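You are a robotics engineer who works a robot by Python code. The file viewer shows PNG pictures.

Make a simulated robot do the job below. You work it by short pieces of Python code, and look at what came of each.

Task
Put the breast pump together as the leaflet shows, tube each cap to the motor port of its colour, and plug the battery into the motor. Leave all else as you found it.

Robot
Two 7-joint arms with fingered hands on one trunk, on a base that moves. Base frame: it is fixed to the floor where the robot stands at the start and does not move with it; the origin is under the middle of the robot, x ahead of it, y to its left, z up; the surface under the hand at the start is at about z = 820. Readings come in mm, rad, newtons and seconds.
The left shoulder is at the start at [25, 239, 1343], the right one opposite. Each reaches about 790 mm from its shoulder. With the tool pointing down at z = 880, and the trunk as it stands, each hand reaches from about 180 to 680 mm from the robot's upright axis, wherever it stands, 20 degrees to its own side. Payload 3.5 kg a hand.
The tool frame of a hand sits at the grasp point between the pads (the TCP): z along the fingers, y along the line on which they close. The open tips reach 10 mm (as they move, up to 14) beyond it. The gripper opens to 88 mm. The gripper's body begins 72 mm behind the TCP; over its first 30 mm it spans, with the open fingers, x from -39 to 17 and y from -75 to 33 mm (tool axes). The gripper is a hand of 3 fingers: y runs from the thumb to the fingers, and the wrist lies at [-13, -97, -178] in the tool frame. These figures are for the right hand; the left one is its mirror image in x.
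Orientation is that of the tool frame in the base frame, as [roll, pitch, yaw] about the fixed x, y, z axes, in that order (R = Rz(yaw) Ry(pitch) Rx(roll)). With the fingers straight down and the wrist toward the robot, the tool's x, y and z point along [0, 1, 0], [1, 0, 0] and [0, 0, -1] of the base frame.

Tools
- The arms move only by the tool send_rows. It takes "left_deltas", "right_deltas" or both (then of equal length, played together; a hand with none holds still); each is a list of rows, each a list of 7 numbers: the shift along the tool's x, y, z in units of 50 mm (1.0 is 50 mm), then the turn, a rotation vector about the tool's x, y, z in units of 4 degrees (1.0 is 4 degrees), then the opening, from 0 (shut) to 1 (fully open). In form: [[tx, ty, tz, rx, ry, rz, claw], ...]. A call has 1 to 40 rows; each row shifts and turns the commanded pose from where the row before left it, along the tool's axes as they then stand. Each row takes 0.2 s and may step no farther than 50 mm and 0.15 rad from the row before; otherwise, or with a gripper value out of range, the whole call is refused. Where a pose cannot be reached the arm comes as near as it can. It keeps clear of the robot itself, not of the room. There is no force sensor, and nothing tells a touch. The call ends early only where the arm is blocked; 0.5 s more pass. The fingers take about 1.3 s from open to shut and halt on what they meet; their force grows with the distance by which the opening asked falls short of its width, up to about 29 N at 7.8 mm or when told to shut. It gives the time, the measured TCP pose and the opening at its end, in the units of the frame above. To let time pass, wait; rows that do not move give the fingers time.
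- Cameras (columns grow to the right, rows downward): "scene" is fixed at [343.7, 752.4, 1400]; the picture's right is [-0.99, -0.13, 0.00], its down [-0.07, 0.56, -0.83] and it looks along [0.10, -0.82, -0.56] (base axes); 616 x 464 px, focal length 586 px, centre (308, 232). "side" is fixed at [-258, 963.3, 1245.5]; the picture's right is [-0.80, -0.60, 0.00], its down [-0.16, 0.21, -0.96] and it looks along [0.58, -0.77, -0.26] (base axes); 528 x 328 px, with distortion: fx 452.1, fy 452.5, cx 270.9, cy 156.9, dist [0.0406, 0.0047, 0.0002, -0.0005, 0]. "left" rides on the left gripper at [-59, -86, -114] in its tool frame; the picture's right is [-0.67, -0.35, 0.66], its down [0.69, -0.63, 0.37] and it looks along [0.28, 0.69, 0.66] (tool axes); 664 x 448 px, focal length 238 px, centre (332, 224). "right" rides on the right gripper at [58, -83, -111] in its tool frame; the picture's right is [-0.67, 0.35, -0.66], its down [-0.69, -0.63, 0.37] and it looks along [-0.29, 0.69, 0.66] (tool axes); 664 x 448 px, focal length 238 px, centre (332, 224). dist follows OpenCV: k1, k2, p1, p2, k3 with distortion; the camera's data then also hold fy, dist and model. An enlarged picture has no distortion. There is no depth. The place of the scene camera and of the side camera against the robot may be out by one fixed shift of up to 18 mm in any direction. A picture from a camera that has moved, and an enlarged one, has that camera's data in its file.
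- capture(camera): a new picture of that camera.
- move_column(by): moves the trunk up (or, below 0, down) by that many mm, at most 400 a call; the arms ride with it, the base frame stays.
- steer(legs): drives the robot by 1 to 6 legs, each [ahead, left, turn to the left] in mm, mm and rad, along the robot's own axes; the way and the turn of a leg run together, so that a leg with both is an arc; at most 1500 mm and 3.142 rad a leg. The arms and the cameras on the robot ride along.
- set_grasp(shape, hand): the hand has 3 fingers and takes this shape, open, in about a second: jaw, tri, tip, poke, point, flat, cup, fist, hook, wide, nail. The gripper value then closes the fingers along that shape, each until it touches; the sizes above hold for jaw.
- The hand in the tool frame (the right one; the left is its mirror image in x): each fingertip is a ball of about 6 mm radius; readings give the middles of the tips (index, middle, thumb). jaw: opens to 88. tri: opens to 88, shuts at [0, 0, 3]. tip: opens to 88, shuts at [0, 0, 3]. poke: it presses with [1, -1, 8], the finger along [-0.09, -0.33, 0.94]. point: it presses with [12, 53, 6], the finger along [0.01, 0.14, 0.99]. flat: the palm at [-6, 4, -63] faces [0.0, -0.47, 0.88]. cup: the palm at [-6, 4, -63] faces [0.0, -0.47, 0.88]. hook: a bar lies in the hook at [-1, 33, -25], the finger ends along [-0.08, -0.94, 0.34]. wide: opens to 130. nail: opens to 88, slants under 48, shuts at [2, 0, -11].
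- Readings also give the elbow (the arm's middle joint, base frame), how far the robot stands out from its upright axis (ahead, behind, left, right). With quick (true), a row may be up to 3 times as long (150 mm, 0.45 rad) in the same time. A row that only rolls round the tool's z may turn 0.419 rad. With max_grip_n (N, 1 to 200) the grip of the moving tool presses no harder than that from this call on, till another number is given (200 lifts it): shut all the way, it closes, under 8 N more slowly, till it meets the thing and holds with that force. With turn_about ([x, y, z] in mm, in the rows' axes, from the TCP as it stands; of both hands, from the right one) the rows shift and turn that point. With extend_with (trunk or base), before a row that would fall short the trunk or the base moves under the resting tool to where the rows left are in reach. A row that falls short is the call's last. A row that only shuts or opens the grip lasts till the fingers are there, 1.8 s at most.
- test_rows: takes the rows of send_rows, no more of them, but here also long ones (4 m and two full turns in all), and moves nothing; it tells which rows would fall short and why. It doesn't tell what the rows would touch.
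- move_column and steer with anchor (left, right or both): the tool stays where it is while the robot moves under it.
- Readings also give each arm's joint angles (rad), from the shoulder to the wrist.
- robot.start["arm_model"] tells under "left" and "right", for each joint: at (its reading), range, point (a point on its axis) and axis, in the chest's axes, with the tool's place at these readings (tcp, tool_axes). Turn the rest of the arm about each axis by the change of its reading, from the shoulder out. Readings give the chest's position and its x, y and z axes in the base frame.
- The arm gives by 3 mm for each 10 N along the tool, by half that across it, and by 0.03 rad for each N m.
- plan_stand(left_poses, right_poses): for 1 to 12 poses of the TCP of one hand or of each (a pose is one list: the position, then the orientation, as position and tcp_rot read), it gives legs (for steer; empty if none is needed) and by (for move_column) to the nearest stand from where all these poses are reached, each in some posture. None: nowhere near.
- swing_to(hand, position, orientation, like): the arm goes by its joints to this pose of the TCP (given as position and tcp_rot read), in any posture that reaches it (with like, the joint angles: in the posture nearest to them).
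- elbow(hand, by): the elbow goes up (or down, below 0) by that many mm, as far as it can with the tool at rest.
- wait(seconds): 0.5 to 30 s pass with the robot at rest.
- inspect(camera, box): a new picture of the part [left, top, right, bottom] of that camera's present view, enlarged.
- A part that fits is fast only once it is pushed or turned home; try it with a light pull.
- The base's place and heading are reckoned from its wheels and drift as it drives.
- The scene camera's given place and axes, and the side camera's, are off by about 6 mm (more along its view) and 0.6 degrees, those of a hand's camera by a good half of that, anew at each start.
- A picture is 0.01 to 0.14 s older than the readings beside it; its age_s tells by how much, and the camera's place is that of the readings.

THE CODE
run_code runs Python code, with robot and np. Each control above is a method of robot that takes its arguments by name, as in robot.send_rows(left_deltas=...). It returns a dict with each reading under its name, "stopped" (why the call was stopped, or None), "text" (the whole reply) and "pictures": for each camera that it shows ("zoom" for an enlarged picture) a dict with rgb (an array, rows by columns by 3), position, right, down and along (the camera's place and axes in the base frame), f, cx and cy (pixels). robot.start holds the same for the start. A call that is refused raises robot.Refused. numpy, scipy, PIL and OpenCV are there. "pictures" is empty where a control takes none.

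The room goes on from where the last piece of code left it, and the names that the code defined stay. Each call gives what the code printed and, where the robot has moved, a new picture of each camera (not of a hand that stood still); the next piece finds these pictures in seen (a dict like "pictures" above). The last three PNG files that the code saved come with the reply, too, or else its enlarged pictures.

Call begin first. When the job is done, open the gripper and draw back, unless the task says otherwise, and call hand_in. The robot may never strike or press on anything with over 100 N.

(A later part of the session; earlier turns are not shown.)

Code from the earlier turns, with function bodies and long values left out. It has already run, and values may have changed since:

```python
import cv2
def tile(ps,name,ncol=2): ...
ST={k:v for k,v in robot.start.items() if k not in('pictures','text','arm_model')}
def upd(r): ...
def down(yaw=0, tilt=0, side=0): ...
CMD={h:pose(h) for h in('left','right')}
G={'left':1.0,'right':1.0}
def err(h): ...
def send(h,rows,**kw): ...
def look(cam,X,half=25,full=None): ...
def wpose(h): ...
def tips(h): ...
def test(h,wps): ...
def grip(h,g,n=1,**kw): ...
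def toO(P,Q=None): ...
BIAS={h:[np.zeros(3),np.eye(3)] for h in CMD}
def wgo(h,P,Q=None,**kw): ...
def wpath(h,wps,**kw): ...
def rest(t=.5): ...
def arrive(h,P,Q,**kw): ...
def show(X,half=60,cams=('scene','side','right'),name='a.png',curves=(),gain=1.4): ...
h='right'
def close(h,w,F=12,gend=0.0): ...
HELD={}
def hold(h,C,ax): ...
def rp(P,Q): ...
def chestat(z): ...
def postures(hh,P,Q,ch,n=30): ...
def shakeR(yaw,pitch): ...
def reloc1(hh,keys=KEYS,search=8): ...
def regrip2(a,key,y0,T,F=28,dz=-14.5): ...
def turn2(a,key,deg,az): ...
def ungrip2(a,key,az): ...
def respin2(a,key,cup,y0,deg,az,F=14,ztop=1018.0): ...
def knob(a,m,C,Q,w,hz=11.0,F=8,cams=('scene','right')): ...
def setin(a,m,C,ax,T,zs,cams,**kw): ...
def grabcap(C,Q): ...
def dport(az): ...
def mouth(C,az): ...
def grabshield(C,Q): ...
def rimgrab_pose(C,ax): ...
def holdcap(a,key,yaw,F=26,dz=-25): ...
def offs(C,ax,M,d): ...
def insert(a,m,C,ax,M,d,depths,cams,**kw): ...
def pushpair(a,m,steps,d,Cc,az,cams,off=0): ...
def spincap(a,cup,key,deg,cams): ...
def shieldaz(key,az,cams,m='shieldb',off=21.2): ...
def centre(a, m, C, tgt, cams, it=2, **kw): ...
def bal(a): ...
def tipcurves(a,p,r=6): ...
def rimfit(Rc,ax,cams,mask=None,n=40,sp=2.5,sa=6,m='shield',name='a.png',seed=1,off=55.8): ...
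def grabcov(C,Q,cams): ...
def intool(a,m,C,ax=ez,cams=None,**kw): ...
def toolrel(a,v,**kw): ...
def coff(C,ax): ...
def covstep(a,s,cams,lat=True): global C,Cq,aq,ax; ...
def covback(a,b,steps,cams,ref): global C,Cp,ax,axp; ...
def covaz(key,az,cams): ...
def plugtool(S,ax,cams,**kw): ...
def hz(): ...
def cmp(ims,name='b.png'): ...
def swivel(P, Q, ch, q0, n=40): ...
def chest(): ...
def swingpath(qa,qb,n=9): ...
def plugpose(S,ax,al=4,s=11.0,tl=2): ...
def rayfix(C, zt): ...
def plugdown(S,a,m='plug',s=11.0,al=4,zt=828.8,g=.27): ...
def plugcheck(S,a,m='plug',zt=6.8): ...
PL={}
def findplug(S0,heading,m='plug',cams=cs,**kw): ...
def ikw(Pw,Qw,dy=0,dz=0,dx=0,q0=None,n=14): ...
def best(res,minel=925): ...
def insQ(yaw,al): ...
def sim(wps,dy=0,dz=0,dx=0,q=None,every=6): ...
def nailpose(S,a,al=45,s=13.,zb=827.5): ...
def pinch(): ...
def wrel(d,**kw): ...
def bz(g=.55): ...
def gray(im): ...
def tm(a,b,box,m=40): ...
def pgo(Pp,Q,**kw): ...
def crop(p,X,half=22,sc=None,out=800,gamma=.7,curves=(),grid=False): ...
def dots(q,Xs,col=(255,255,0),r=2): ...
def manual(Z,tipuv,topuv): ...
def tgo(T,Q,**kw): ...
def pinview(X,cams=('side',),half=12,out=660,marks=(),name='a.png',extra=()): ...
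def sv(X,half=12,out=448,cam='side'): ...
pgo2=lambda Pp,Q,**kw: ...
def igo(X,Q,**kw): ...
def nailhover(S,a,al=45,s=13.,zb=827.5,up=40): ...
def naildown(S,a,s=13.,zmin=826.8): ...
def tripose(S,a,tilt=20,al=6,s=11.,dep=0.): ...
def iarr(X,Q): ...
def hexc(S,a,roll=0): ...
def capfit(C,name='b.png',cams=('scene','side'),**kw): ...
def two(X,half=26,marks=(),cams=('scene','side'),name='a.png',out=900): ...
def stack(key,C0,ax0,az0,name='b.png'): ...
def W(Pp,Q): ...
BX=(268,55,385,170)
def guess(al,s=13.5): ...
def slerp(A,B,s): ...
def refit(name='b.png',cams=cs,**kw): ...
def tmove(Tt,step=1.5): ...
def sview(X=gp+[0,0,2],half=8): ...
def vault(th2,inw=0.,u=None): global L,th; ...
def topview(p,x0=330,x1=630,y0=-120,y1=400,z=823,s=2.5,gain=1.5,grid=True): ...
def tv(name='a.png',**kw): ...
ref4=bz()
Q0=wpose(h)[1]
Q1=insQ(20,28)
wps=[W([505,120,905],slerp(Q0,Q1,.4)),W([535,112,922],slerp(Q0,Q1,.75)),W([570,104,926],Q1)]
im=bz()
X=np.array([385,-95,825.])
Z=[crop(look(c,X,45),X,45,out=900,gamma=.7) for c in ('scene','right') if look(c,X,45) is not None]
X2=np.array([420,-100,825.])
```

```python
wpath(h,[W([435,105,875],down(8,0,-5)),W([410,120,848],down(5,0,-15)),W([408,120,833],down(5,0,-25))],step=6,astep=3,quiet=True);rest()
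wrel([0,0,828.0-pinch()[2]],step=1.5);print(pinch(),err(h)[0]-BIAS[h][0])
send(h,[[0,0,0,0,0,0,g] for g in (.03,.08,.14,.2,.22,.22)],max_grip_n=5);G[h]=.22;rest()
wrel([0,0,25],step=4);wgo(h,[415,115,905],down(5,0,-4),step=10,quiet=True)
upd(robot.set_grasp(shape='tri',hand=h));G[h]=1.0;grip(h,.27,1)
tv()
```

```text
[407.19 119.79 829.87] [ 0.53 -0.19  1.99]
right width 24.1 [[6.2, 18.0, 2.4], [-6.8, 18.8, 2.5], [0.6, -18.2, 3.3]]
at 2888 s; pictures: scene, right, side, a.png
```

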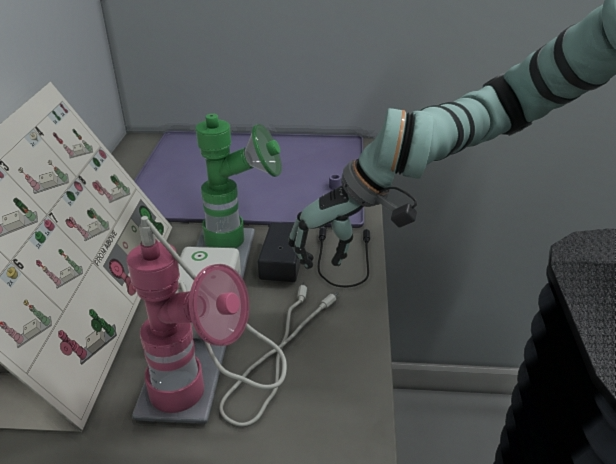

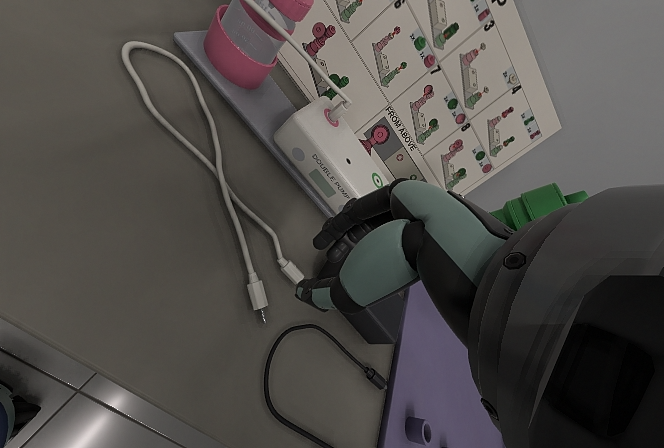

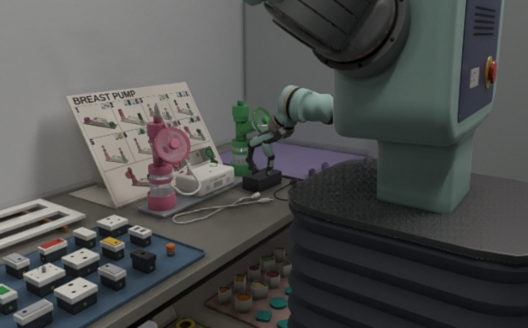

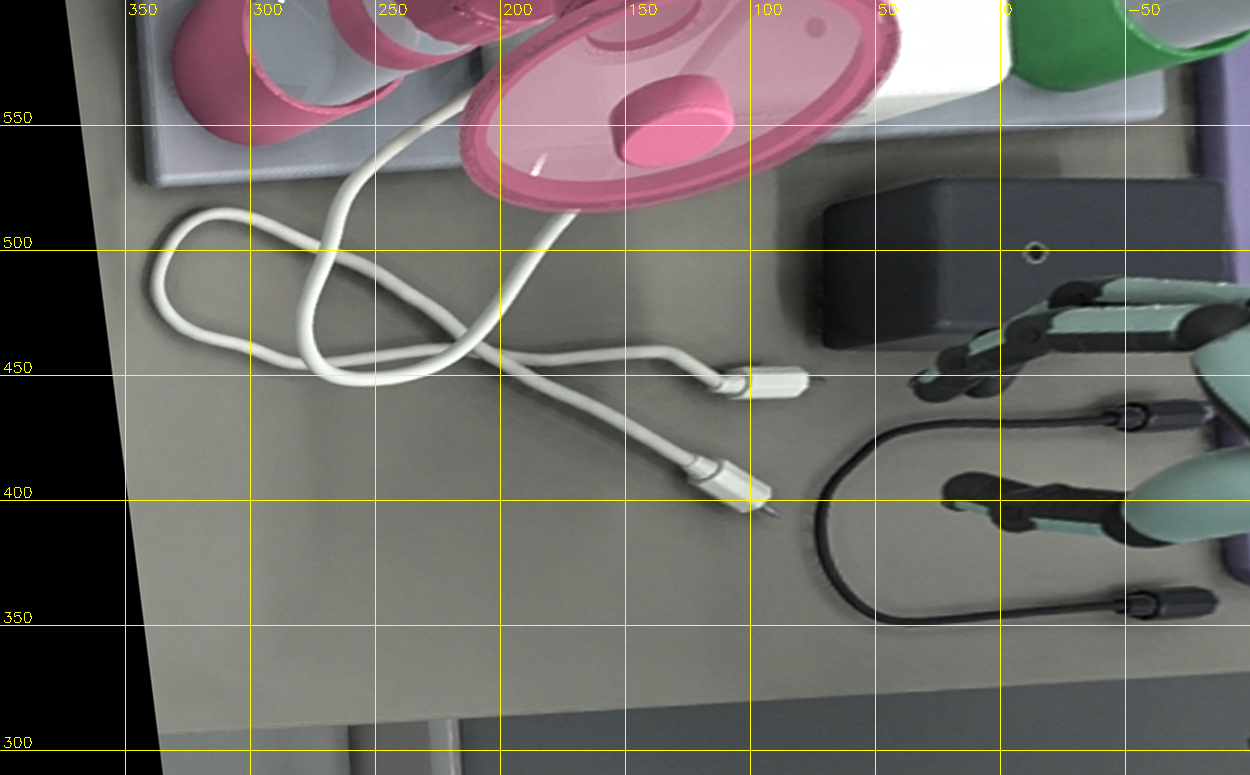

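```python
S,a=findplug([399.5,103,825.5],-31);hd=np.degrees(np.arctan2(a[0],-a[1]));print(S,a,hd);PL['A']=(S,a)
Pg,Qg=plugpose(S,a,al=8,s=12,tl=0);print(Pg)
wgo(h,Pg+[0,0,40],Qg,step=10,astep=3,quiet=True)
Pg[2]=835;arrive(h,Pg,Qg,step=6)
print(tips(h),ST['right_joint angles'],ST['right_elbow'])
z0=CMD[h][0][2]-wpose(h)[0][2]
for i in range(7):
    wrel([0,0,-1.2],step=2);d=err(h)[0]-BIAS[h][0];print(np.round(tips(h)[:,2],1),wpose(h)[0],d)
    if d[2]>1.6: break
Z=two(wpose(h)[0],26,name='b.png')
```

```text
plug score 144/244 C [400.74 102.22 825.02] ax [-30.59 -59.38  -1.3 ]
[400.74 102.22 825.02] [-0.51 -0.86 -0.02] -30.59808797733811
[406.8  113.06 827.99]
right arrived [406.37 111.71 833.5 ] off [-0.43 -1.35 -1.5 ] [-0.02 -0.22 -0.1 ] elb [132.9, -41.7, 990.2]
[[424.82 107.51 830.33]
 [418.93  96.02 832.03]
 [390.8  121.11 830.08]] [0.34, 0.398, -0.693, 1.81, 0.571, -2.145, 2.002] [132.9, -41.7, 990.2]
[830.6 832.3 830.4] [405.77 112.11 833.8 ] [-0.82 -0.27  0.75]
[828.3 830.  828.1] [405.17 113.51 831.5 ] [-1.42  1.13 -0.35]
[826.1 828.8 826.9] [405.87 112.51 830.3 ] [-0.72  0.13 -0.35]
[826.  828.7 826.6] [405.97 112.51 830.1 ] [-0.62  0.13  0.65]
[826.8 829.4 827.3] [406.27 111.11 830.8 ] [-0.32 -1.27  2.55]
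at 2899 s; pictures: scene, right, side, a.png, b.png
```

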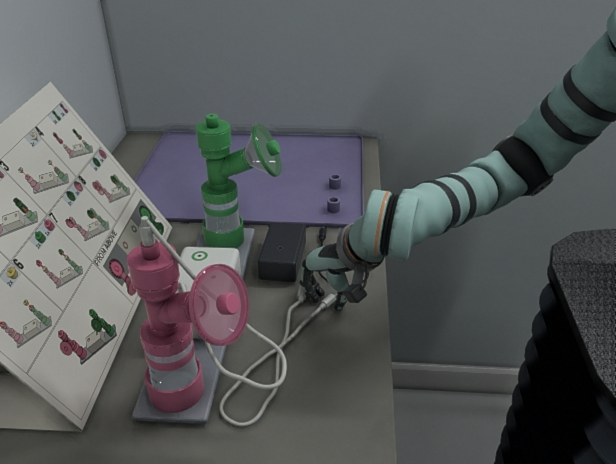

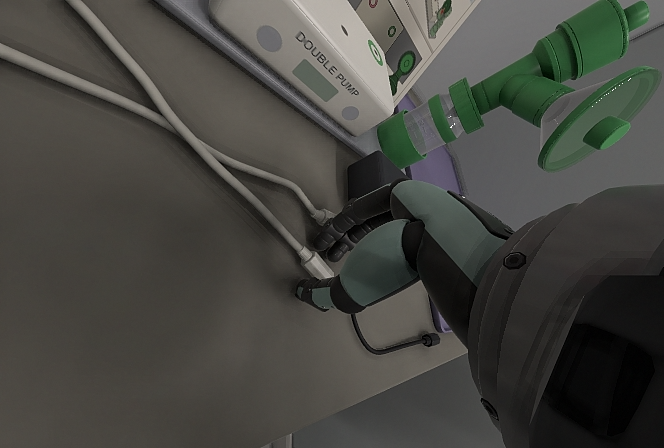

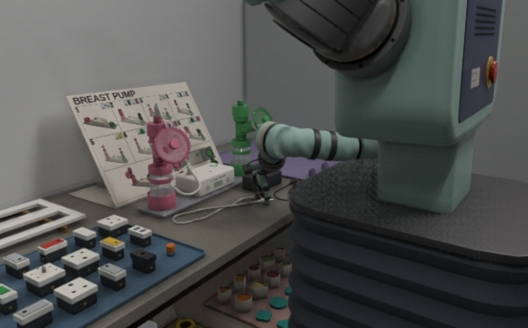

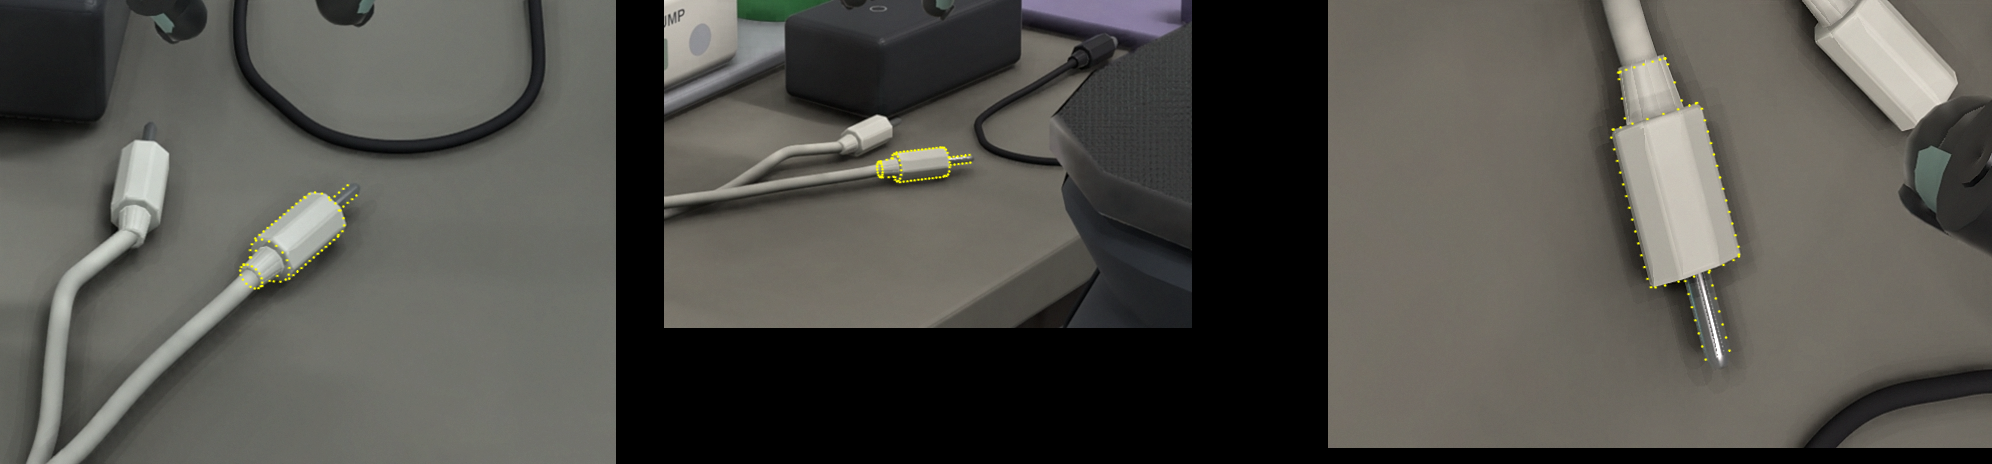

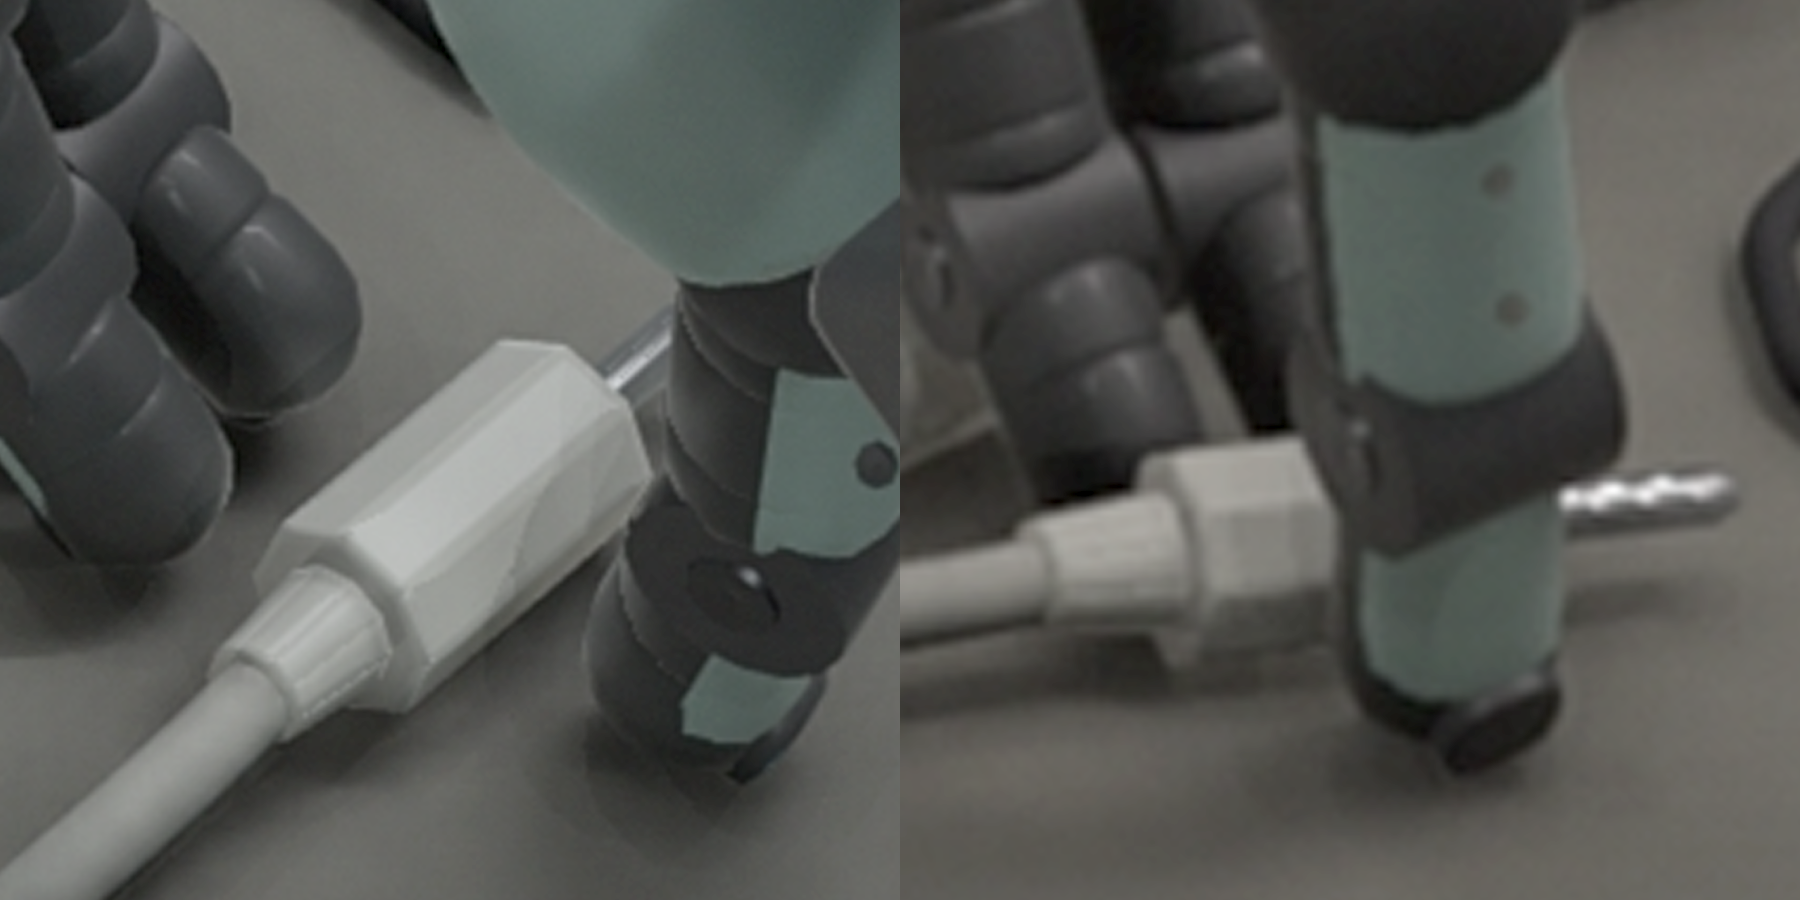

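```python
wrel([0,0,1.3],step=2)
close(h,11,F=6);rest()
hold(h,S+11.8*a,a)
wrel([0,0,6],step=3);print(ST['right_width'],ST['right_fingertips'])
T,an=refit();print('centre in tool',HELD[h][0]-22.8*HELD[h][1],np.degrees(np.arcsin(HELD[h][1])))
ref=bz();Z=two(wpose(h)[0],22,name='a.png',out=660);tile([Z[0],Z[1],ref],'a.png',3)
```

```text
right closed 12.4 [[7.3, 11.9, 3.5], [-8.3, 11.1, 3.1], [1.4, -9.8, 2.6]]
11.6 [[8.0, 11.9, 3.2], [-8.3, 11.1, 3.1], [0.5, -9.8, 1.1]]
plug score 69/153 C [402.33 101.06 827.8 ] ax [-30.04 -59.83  -2.63]
tip [396.43  90.85 827.26] tilt from vertical 87.4 tool (array([-23.15,   1.83,  10.89]), array([-0.98,  0.01,  0.18]))
centre in tool [-0.73  1.61  6.77] [-79.57   0.56  10.42]
at 2904 s; pictures: scene, right, side, b.png, a.png
```

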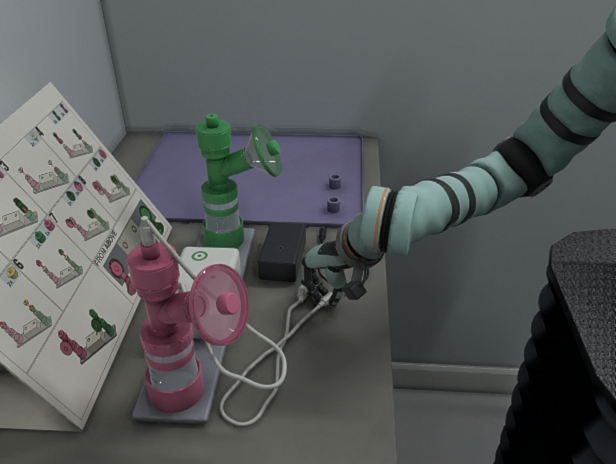

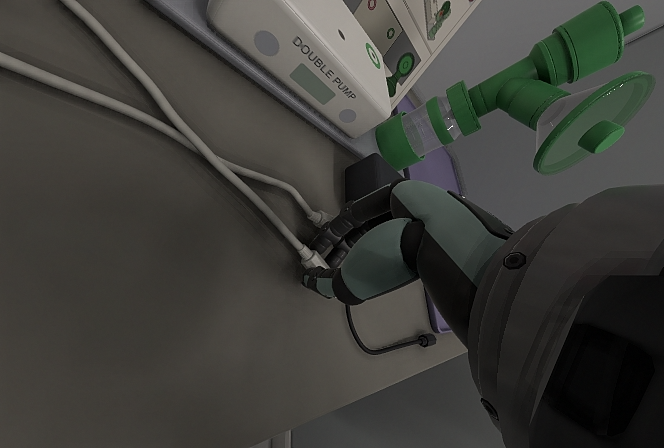

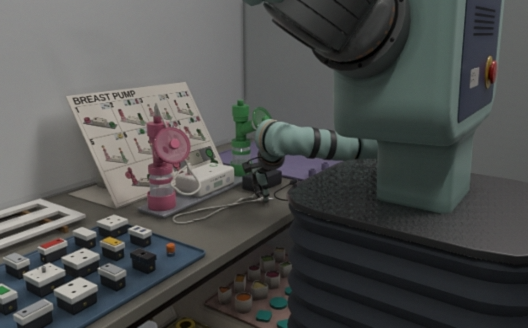

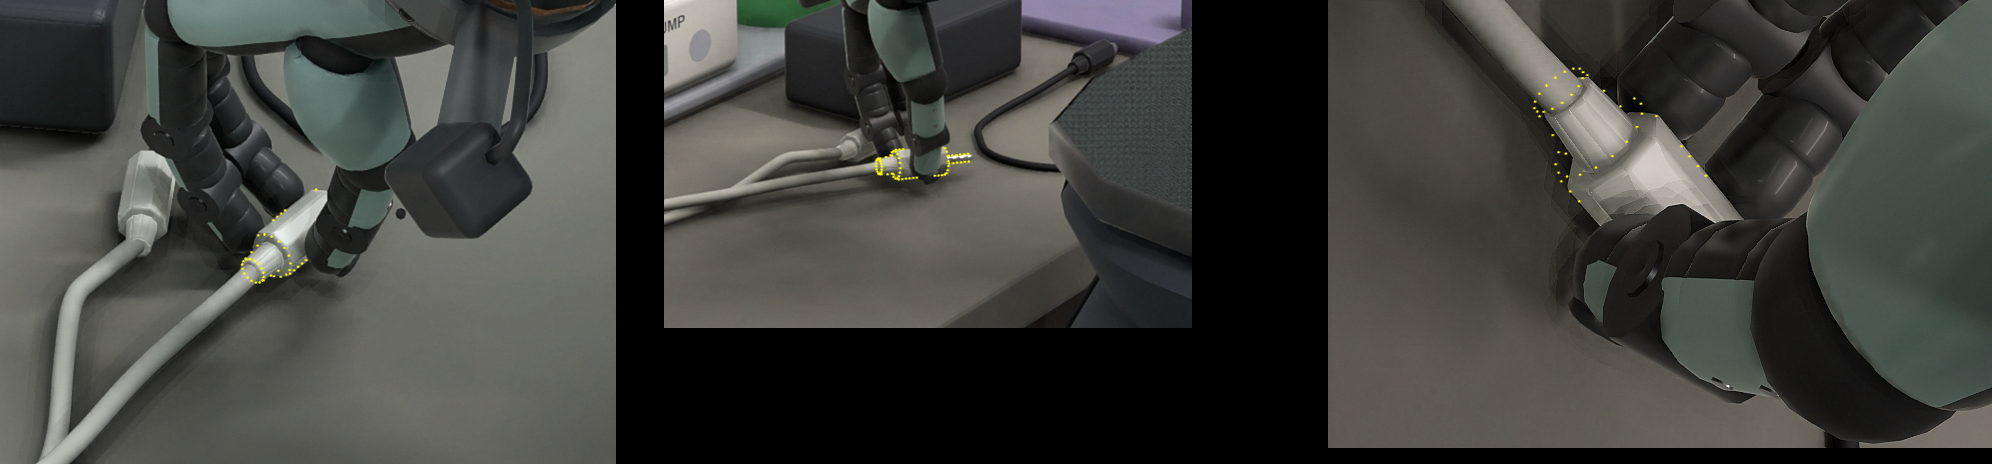

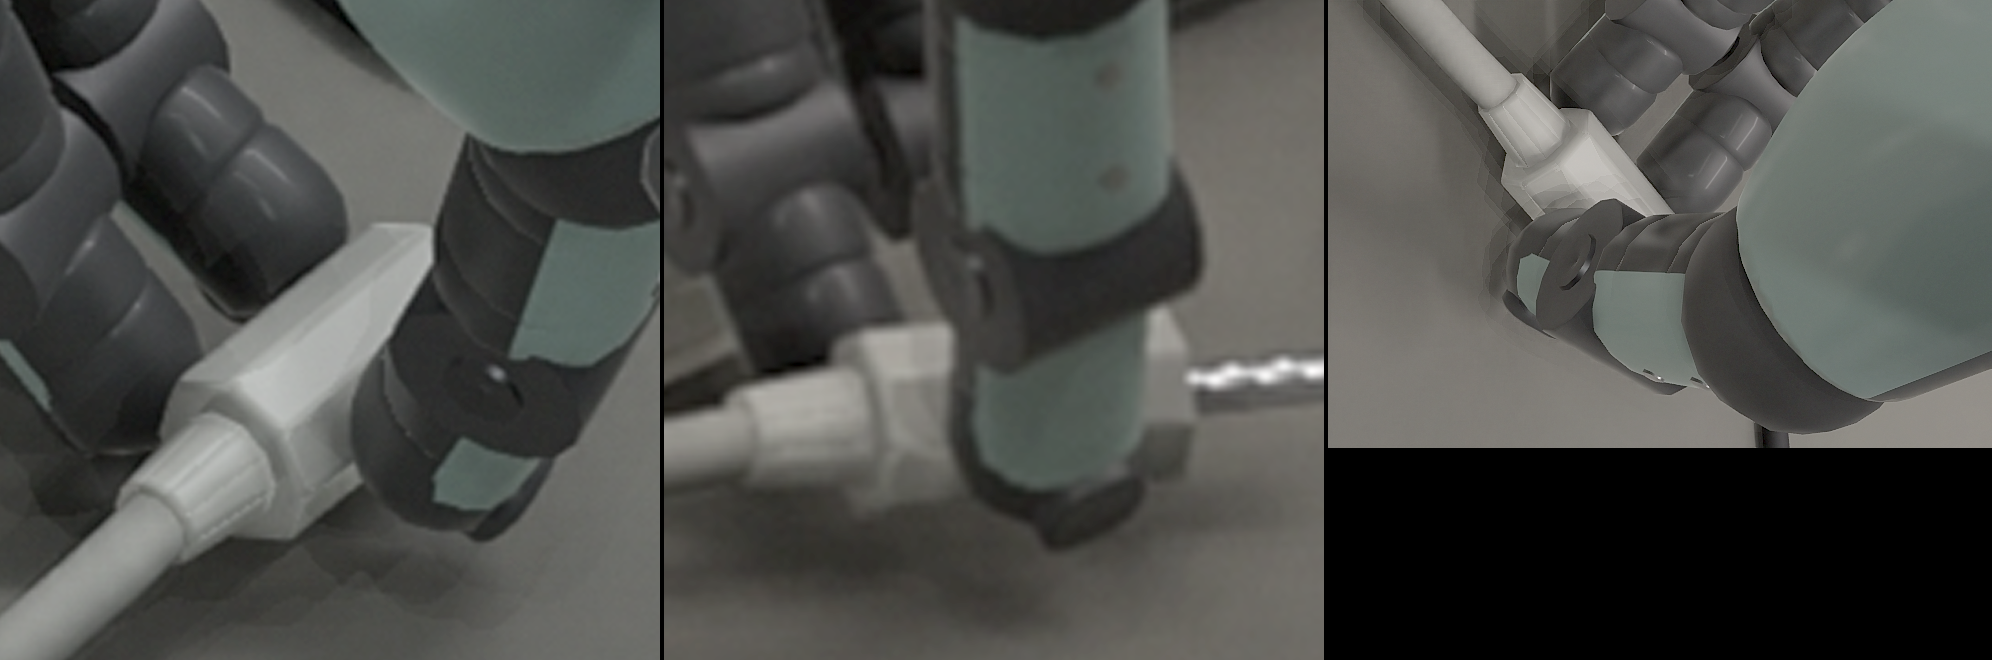

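```python
pz=look('scene',[385,30,822],60)
tile([topview(pz,x0=335,x1=450,y0=-50,y1=100,z=822,s=8,grid=False)],'a.png',1)
im=topview(pz,x0=335,x1=450,y0=-50,y1=100,z=822,s=8,grid=False).mean(2)
for y in range(66,-44,-6):
    c=int((100-y)*8);col=im[int((450-385)*8):,c];i=np.argmin(cv2.GaussianBlur(col[:,None],(1,21),6)[:,0]);print(y,385-i/8,col[i].round(),end=' | ')
```

```text
66 363.0 25.0 | 60 361.75 21.0 | 54 358.5 63.0 | 48 352.625 39.0 | 42 355.5 45.0 | 36 355.5 45.0 | 30 352.5 35.0 | 24 385.0 39.0 | 18 385.0 27.0 | 12 351.125 32.0 | 6 364.375 15.0 | 0 353.375 11.0 | -6 370.125 11.0 | -12 367.75 2.0 | -18 375.25 4.0 | -24 379.25 6.0 | -30 382.75 8.0 | -36 383.625 8.0 | -42 336.125 22.0 |
at 2904 s; pictures: a.png
```

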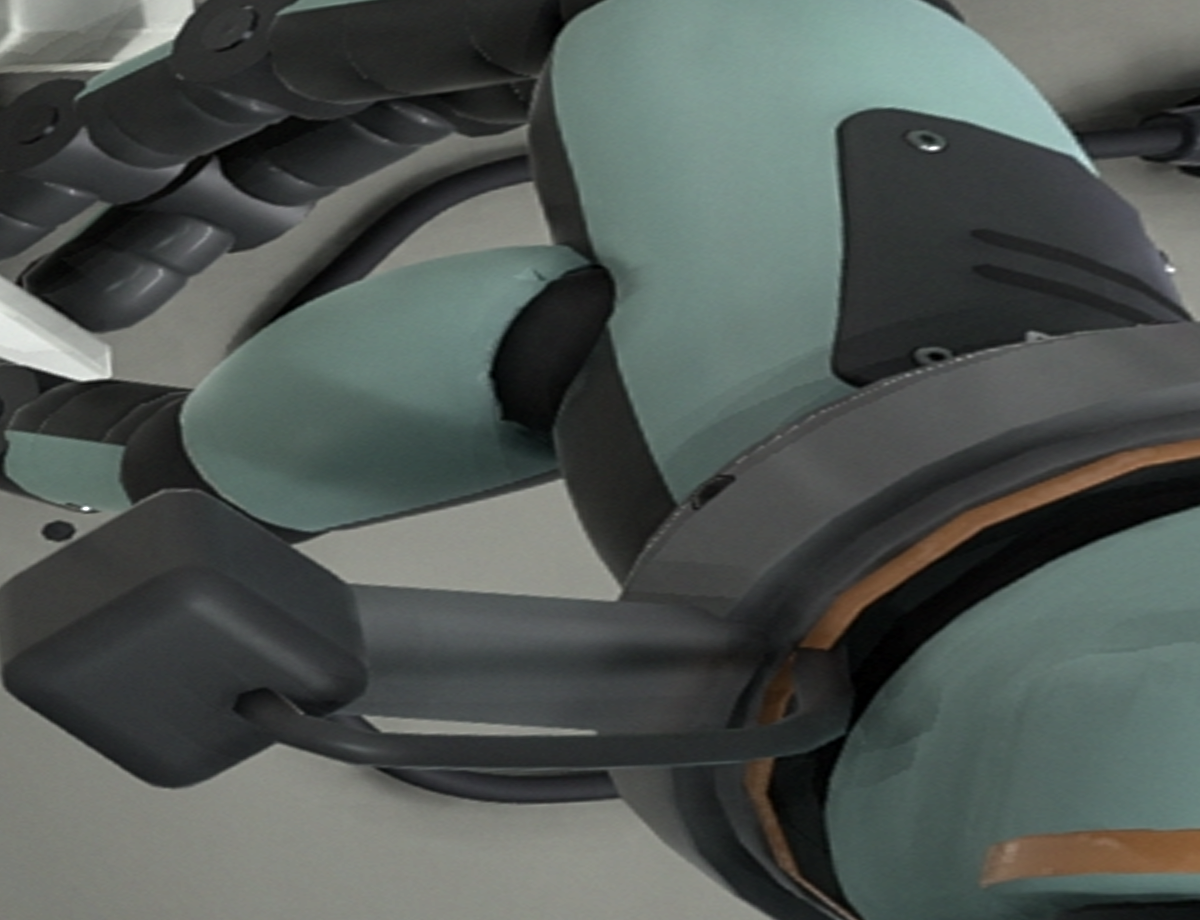

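```python
def cpose(Cc,Q):
    c=HELD[h][0]-22.8*HELD[h][1];return np.array(Cc,float)-Q@c,Q
wps=[cpose([400,100,836],down(-28,0,-9)),cpose([372,60,836],down(-12,0,-12)),cpose([353,18,835],down(4,0,-18))]
sim(wps);print(test(h,[toO(*w) for w in wps]))
wpath(h,wps,step=8,astep=3,quiet=True);rest()
im=bz();print(ST['right_width'],tm(ref,im,(140,70,290,200)))
Z=show(wpose(h)[0],35,gain=1.8)
```

```text
P [399.0, 102.0, 843.0] q [0.32, 0.44, -0.69, 1.86, 0.59, -2.14, 1.95] el [132.0, -52.0, 992.0] minmargin 0.66 minel 992
  P [371.0, 62.0, 842.0] q [0.27, 0.72, -0.78, 2.04, 0.59, -1.9, 1.74] el [114.0, -126.0, 1026.0] minmargin 0.48 minel 996
  P [351.0, 21.0, 841.0] q [0.25, 0.97, -0.89, 2.13, 0.5, -1.62, 1.52] el [103.0, -181.0, 1074.0] minmargin 0.38 minel 1034
every row is in reach
11.5 [ 0.9  -3.25  0.94]
at 2908 s; pictures: scene, right, side, a.png
```

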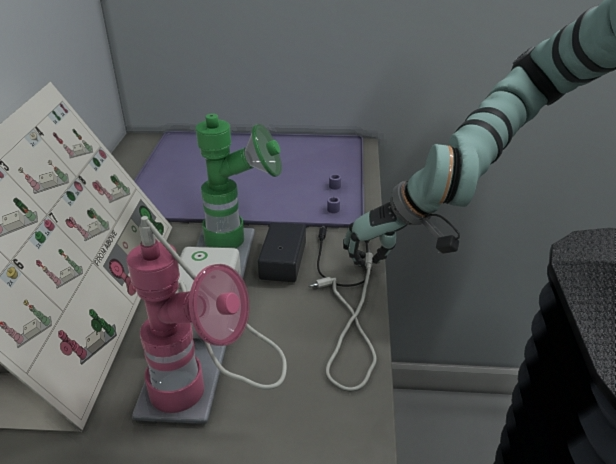

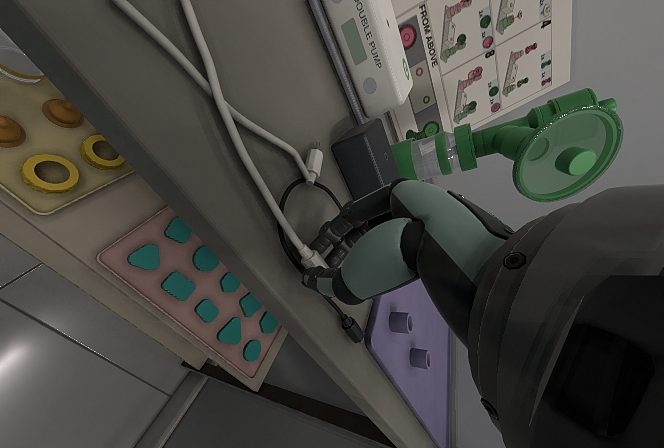

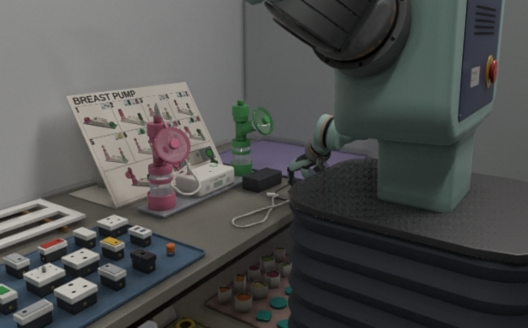

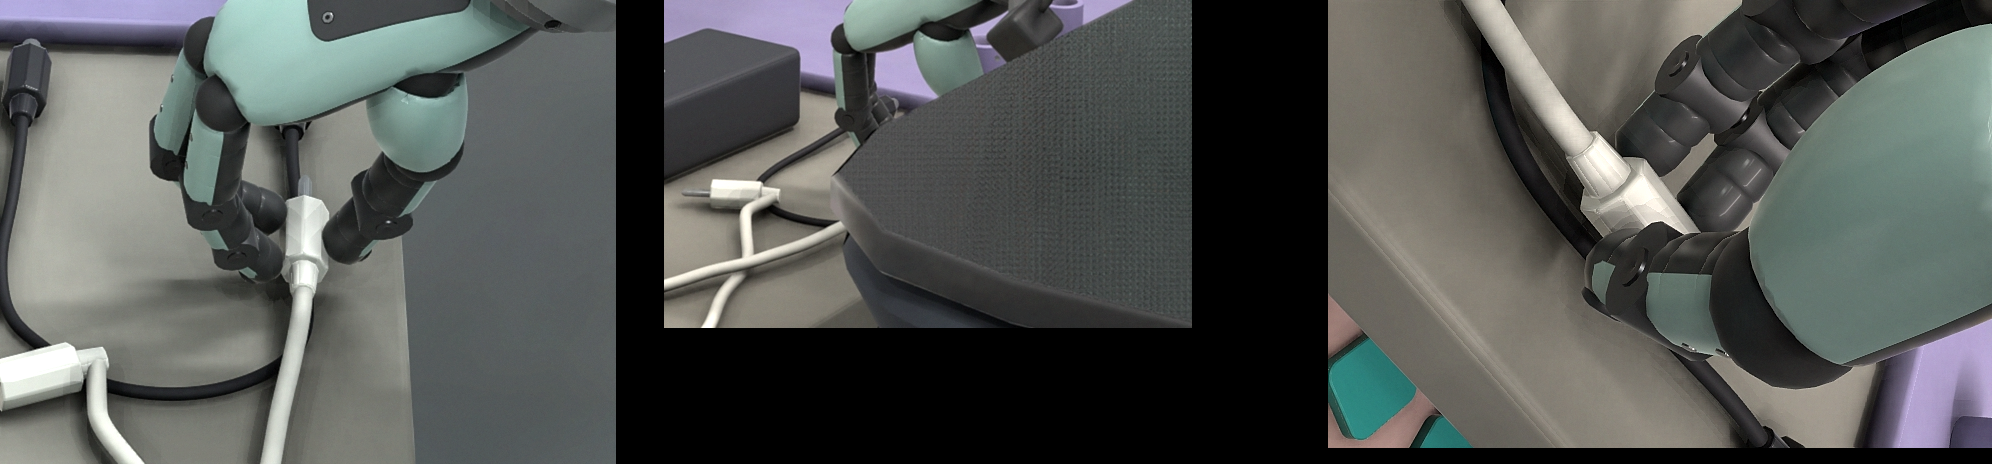

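```python
wrel([1.0,0,0],step=2);grip(h,0,1,max_grip_n=3);ims=[]
print(wpose(h)[0])
wrel([0,0,837.0-wpose(h)[0][2]],step=2);e0=err(h)[0]
for i in range(6):
    wrel([0,0,-1.4],step=1.5);d=err(h)[0]-e0;p=wpose(h)[0];im=bz();print(p,np.round(tips(h)[:,2],1),d,ST['right_width'],tm(ref,im,(140,70,290,200)))
    ims.append(im)
    if p[2]<831.4 or d[2]>3: break
grip(h,0,1,max_grip_n=7)
tile([ims[0],ims[-1],bz()],'a.png',3)
```

```text
right width 10.9 [[7.6, 11.7, 2.4], [-8.3, 11.8, 2.9], [1.0, -10.3, 1.3]]
[351.43  18.63 840.4 ]
[352.23  21.63 836.  ] [829.6 835.6 834.5] [-0.6  0.9 -0.3] 11.0 [ 1.84 -3.64  0.92]
[351.03  19.53 835.7 ] [829.3 835.3 834. ] [-1.8 -1.2  0.8] 11.0 [ 3.84 -3.67  0.92]
[351.53  19.73 834.2 ] [827.8 833.8 832.5] [-1.3 -1.   0.7] 11.0 [ 7.16 -3.37  0.9 ]
[352.03  19.53 832.4 ] [826.  832.  830.7] [-0.8 -1.2  0.3] 11.0 [ 8.22 -4.3   0.89]
[352.43  19.53 832.1 ] [827.8 831.7 830.4] [-0.4 -1.2  1.4] 11.0 [ 8.12 -2.28  0.89]
[352.23  20.33 831.5 ] [826.6 831.1 829.8] [-0.6 -0.4  2.2] 11.0 [7.75 1.32 0.89]
right width 11.0 [[6.7, 11.1, 3.0], [-8.7, 10.2, 3.4], [0.1, -10.4, 1.8]]
at 2918 s; pictures: scene, right, side, a.png
```

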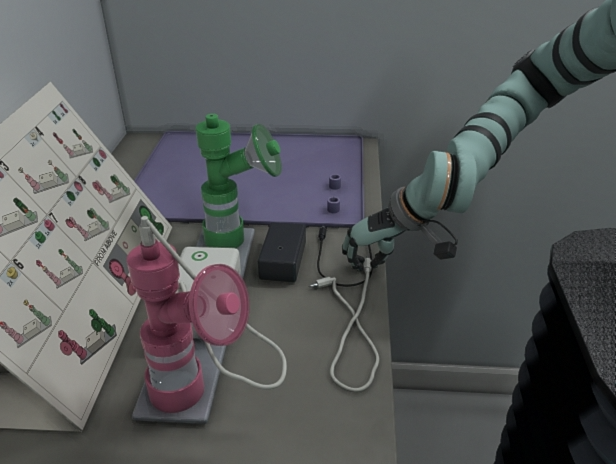

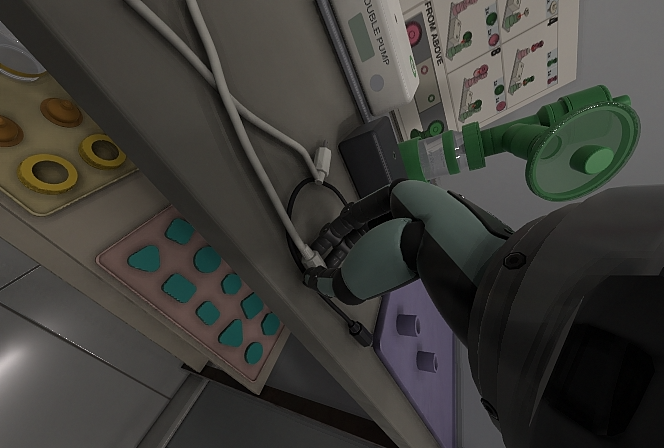

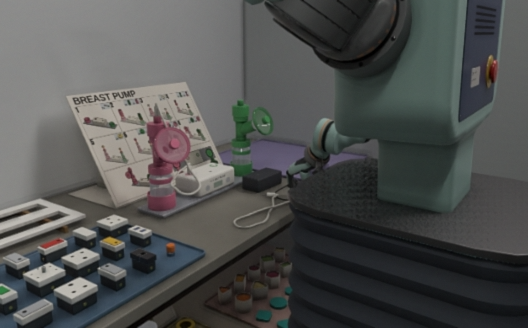

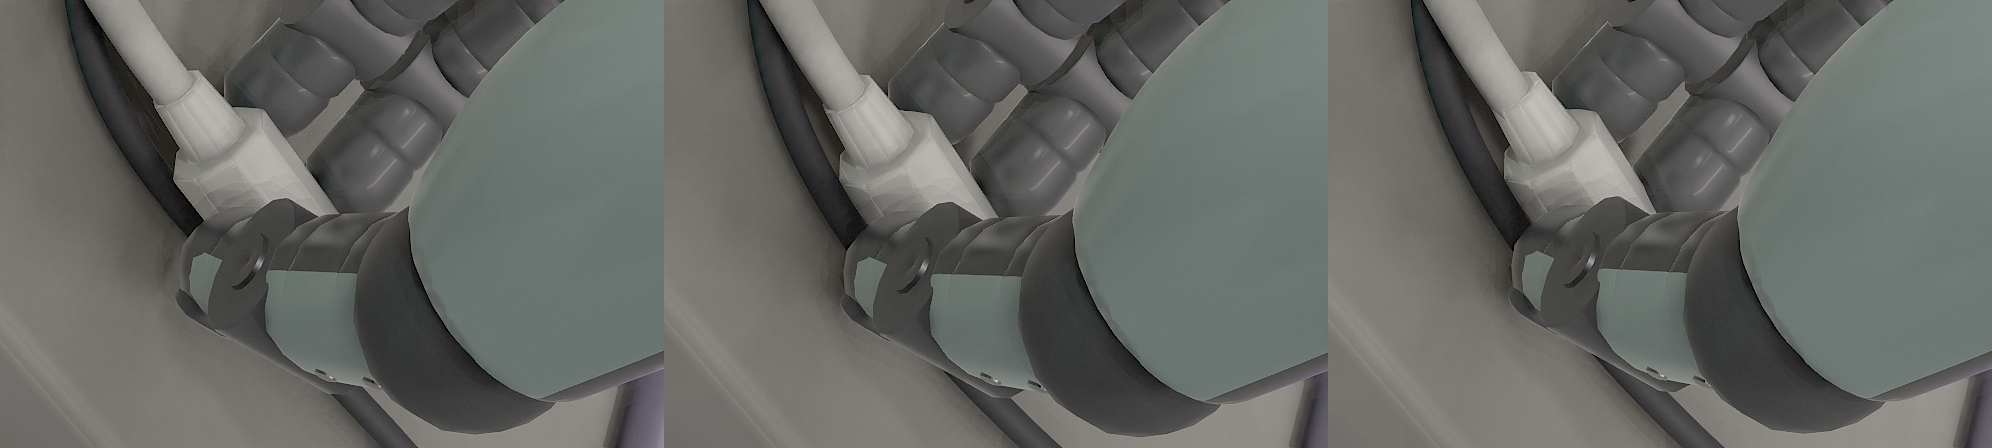

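```python
Z=two(wpose(h)[0],28,cams=('scene','right'))
T,an=refit(cams=('scene','right'));print('centre in tool',HELD[h][0]-22.8*HELD[h][1],np.degrees(np.arcsin(HELD[h][1])), T-22.8*an)
```

```text
plug score 47/88 C [354.32   7.53 825.69] ax [  2.62 -87.38  -0.09]
tip [354.85  -4.25 825.67] tilt from vertical 89.9 tool (array([-21.57,   0.86,  12.95]), array([-0.95, -0.02,  0.31]))
centre in tool [0.12 1.38 5.94] [-72.04  -1.3   17.91] [353.81  18.52 825.71]
at 2918 s; pictures: a.png, b.png
```

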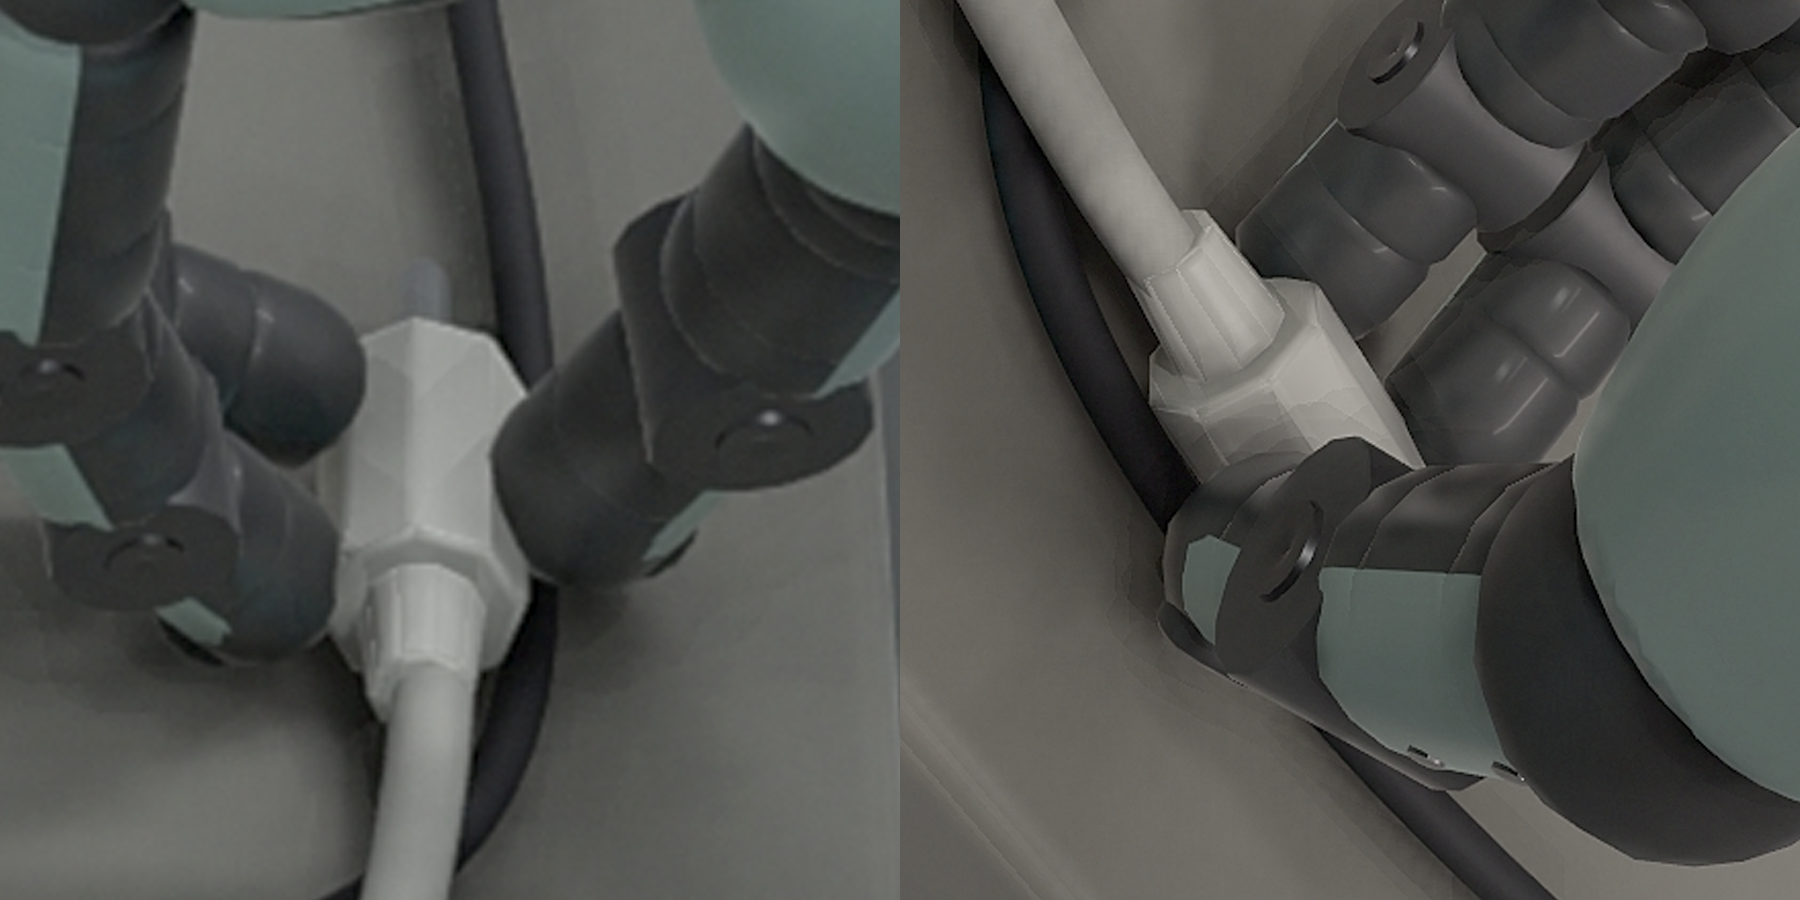

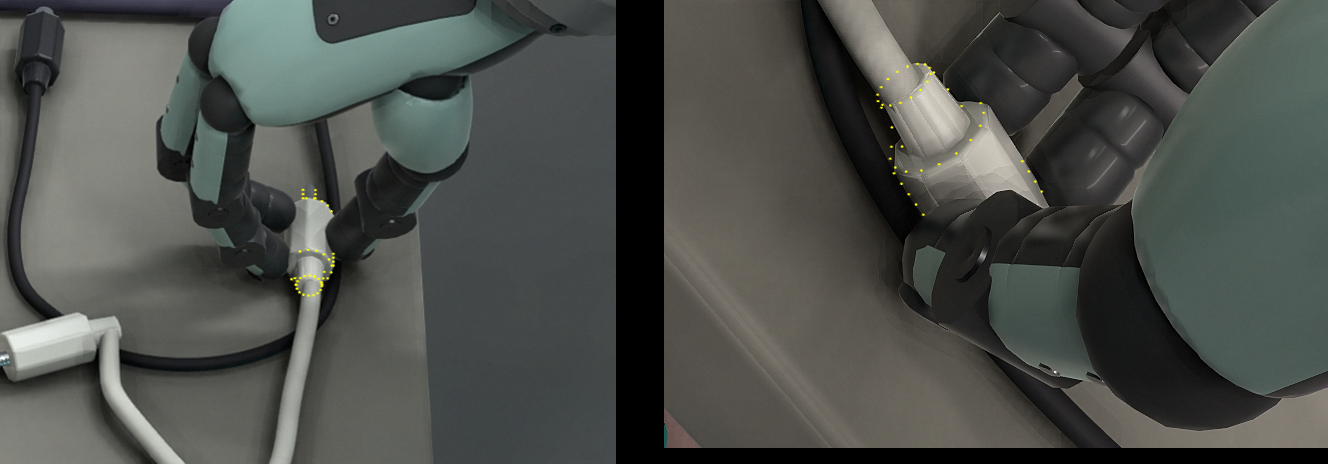

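```python
pz=look('scene',[485,20,860],60)
im=topview(pz,x0=440,x1=530,y0=-45,y1=90,z=860.4,s=8,grid=False,gain=3)
for x in range(440,530,10): cv2.line(im,(0,int((530-x)*8)),(30,int((530-x)*8)),(255,255,0),1);cv2.putText(im,str(x),(32,int((530-x)*8)+4),0,.5,(255,255,0),1)
for y in range(-40,90,10): cv2.line(im,(int((90-y)*8),0),(int((90-y)*8),20),(255,255,0),1);cv2.putText(im,str(y),(int((90-y)*8)-8,34),0,.5,(255,255,0),1)
pz2=look('side',[485,20,860],60);im2=topview(pz2,x0=440,x1=530,y0=-45,y1=90,z=860.4,s=8,grid=False,gain=3)
tile([im,im2],'a.png',1)
```

```text
at 2918 s; pictures: a.png
```

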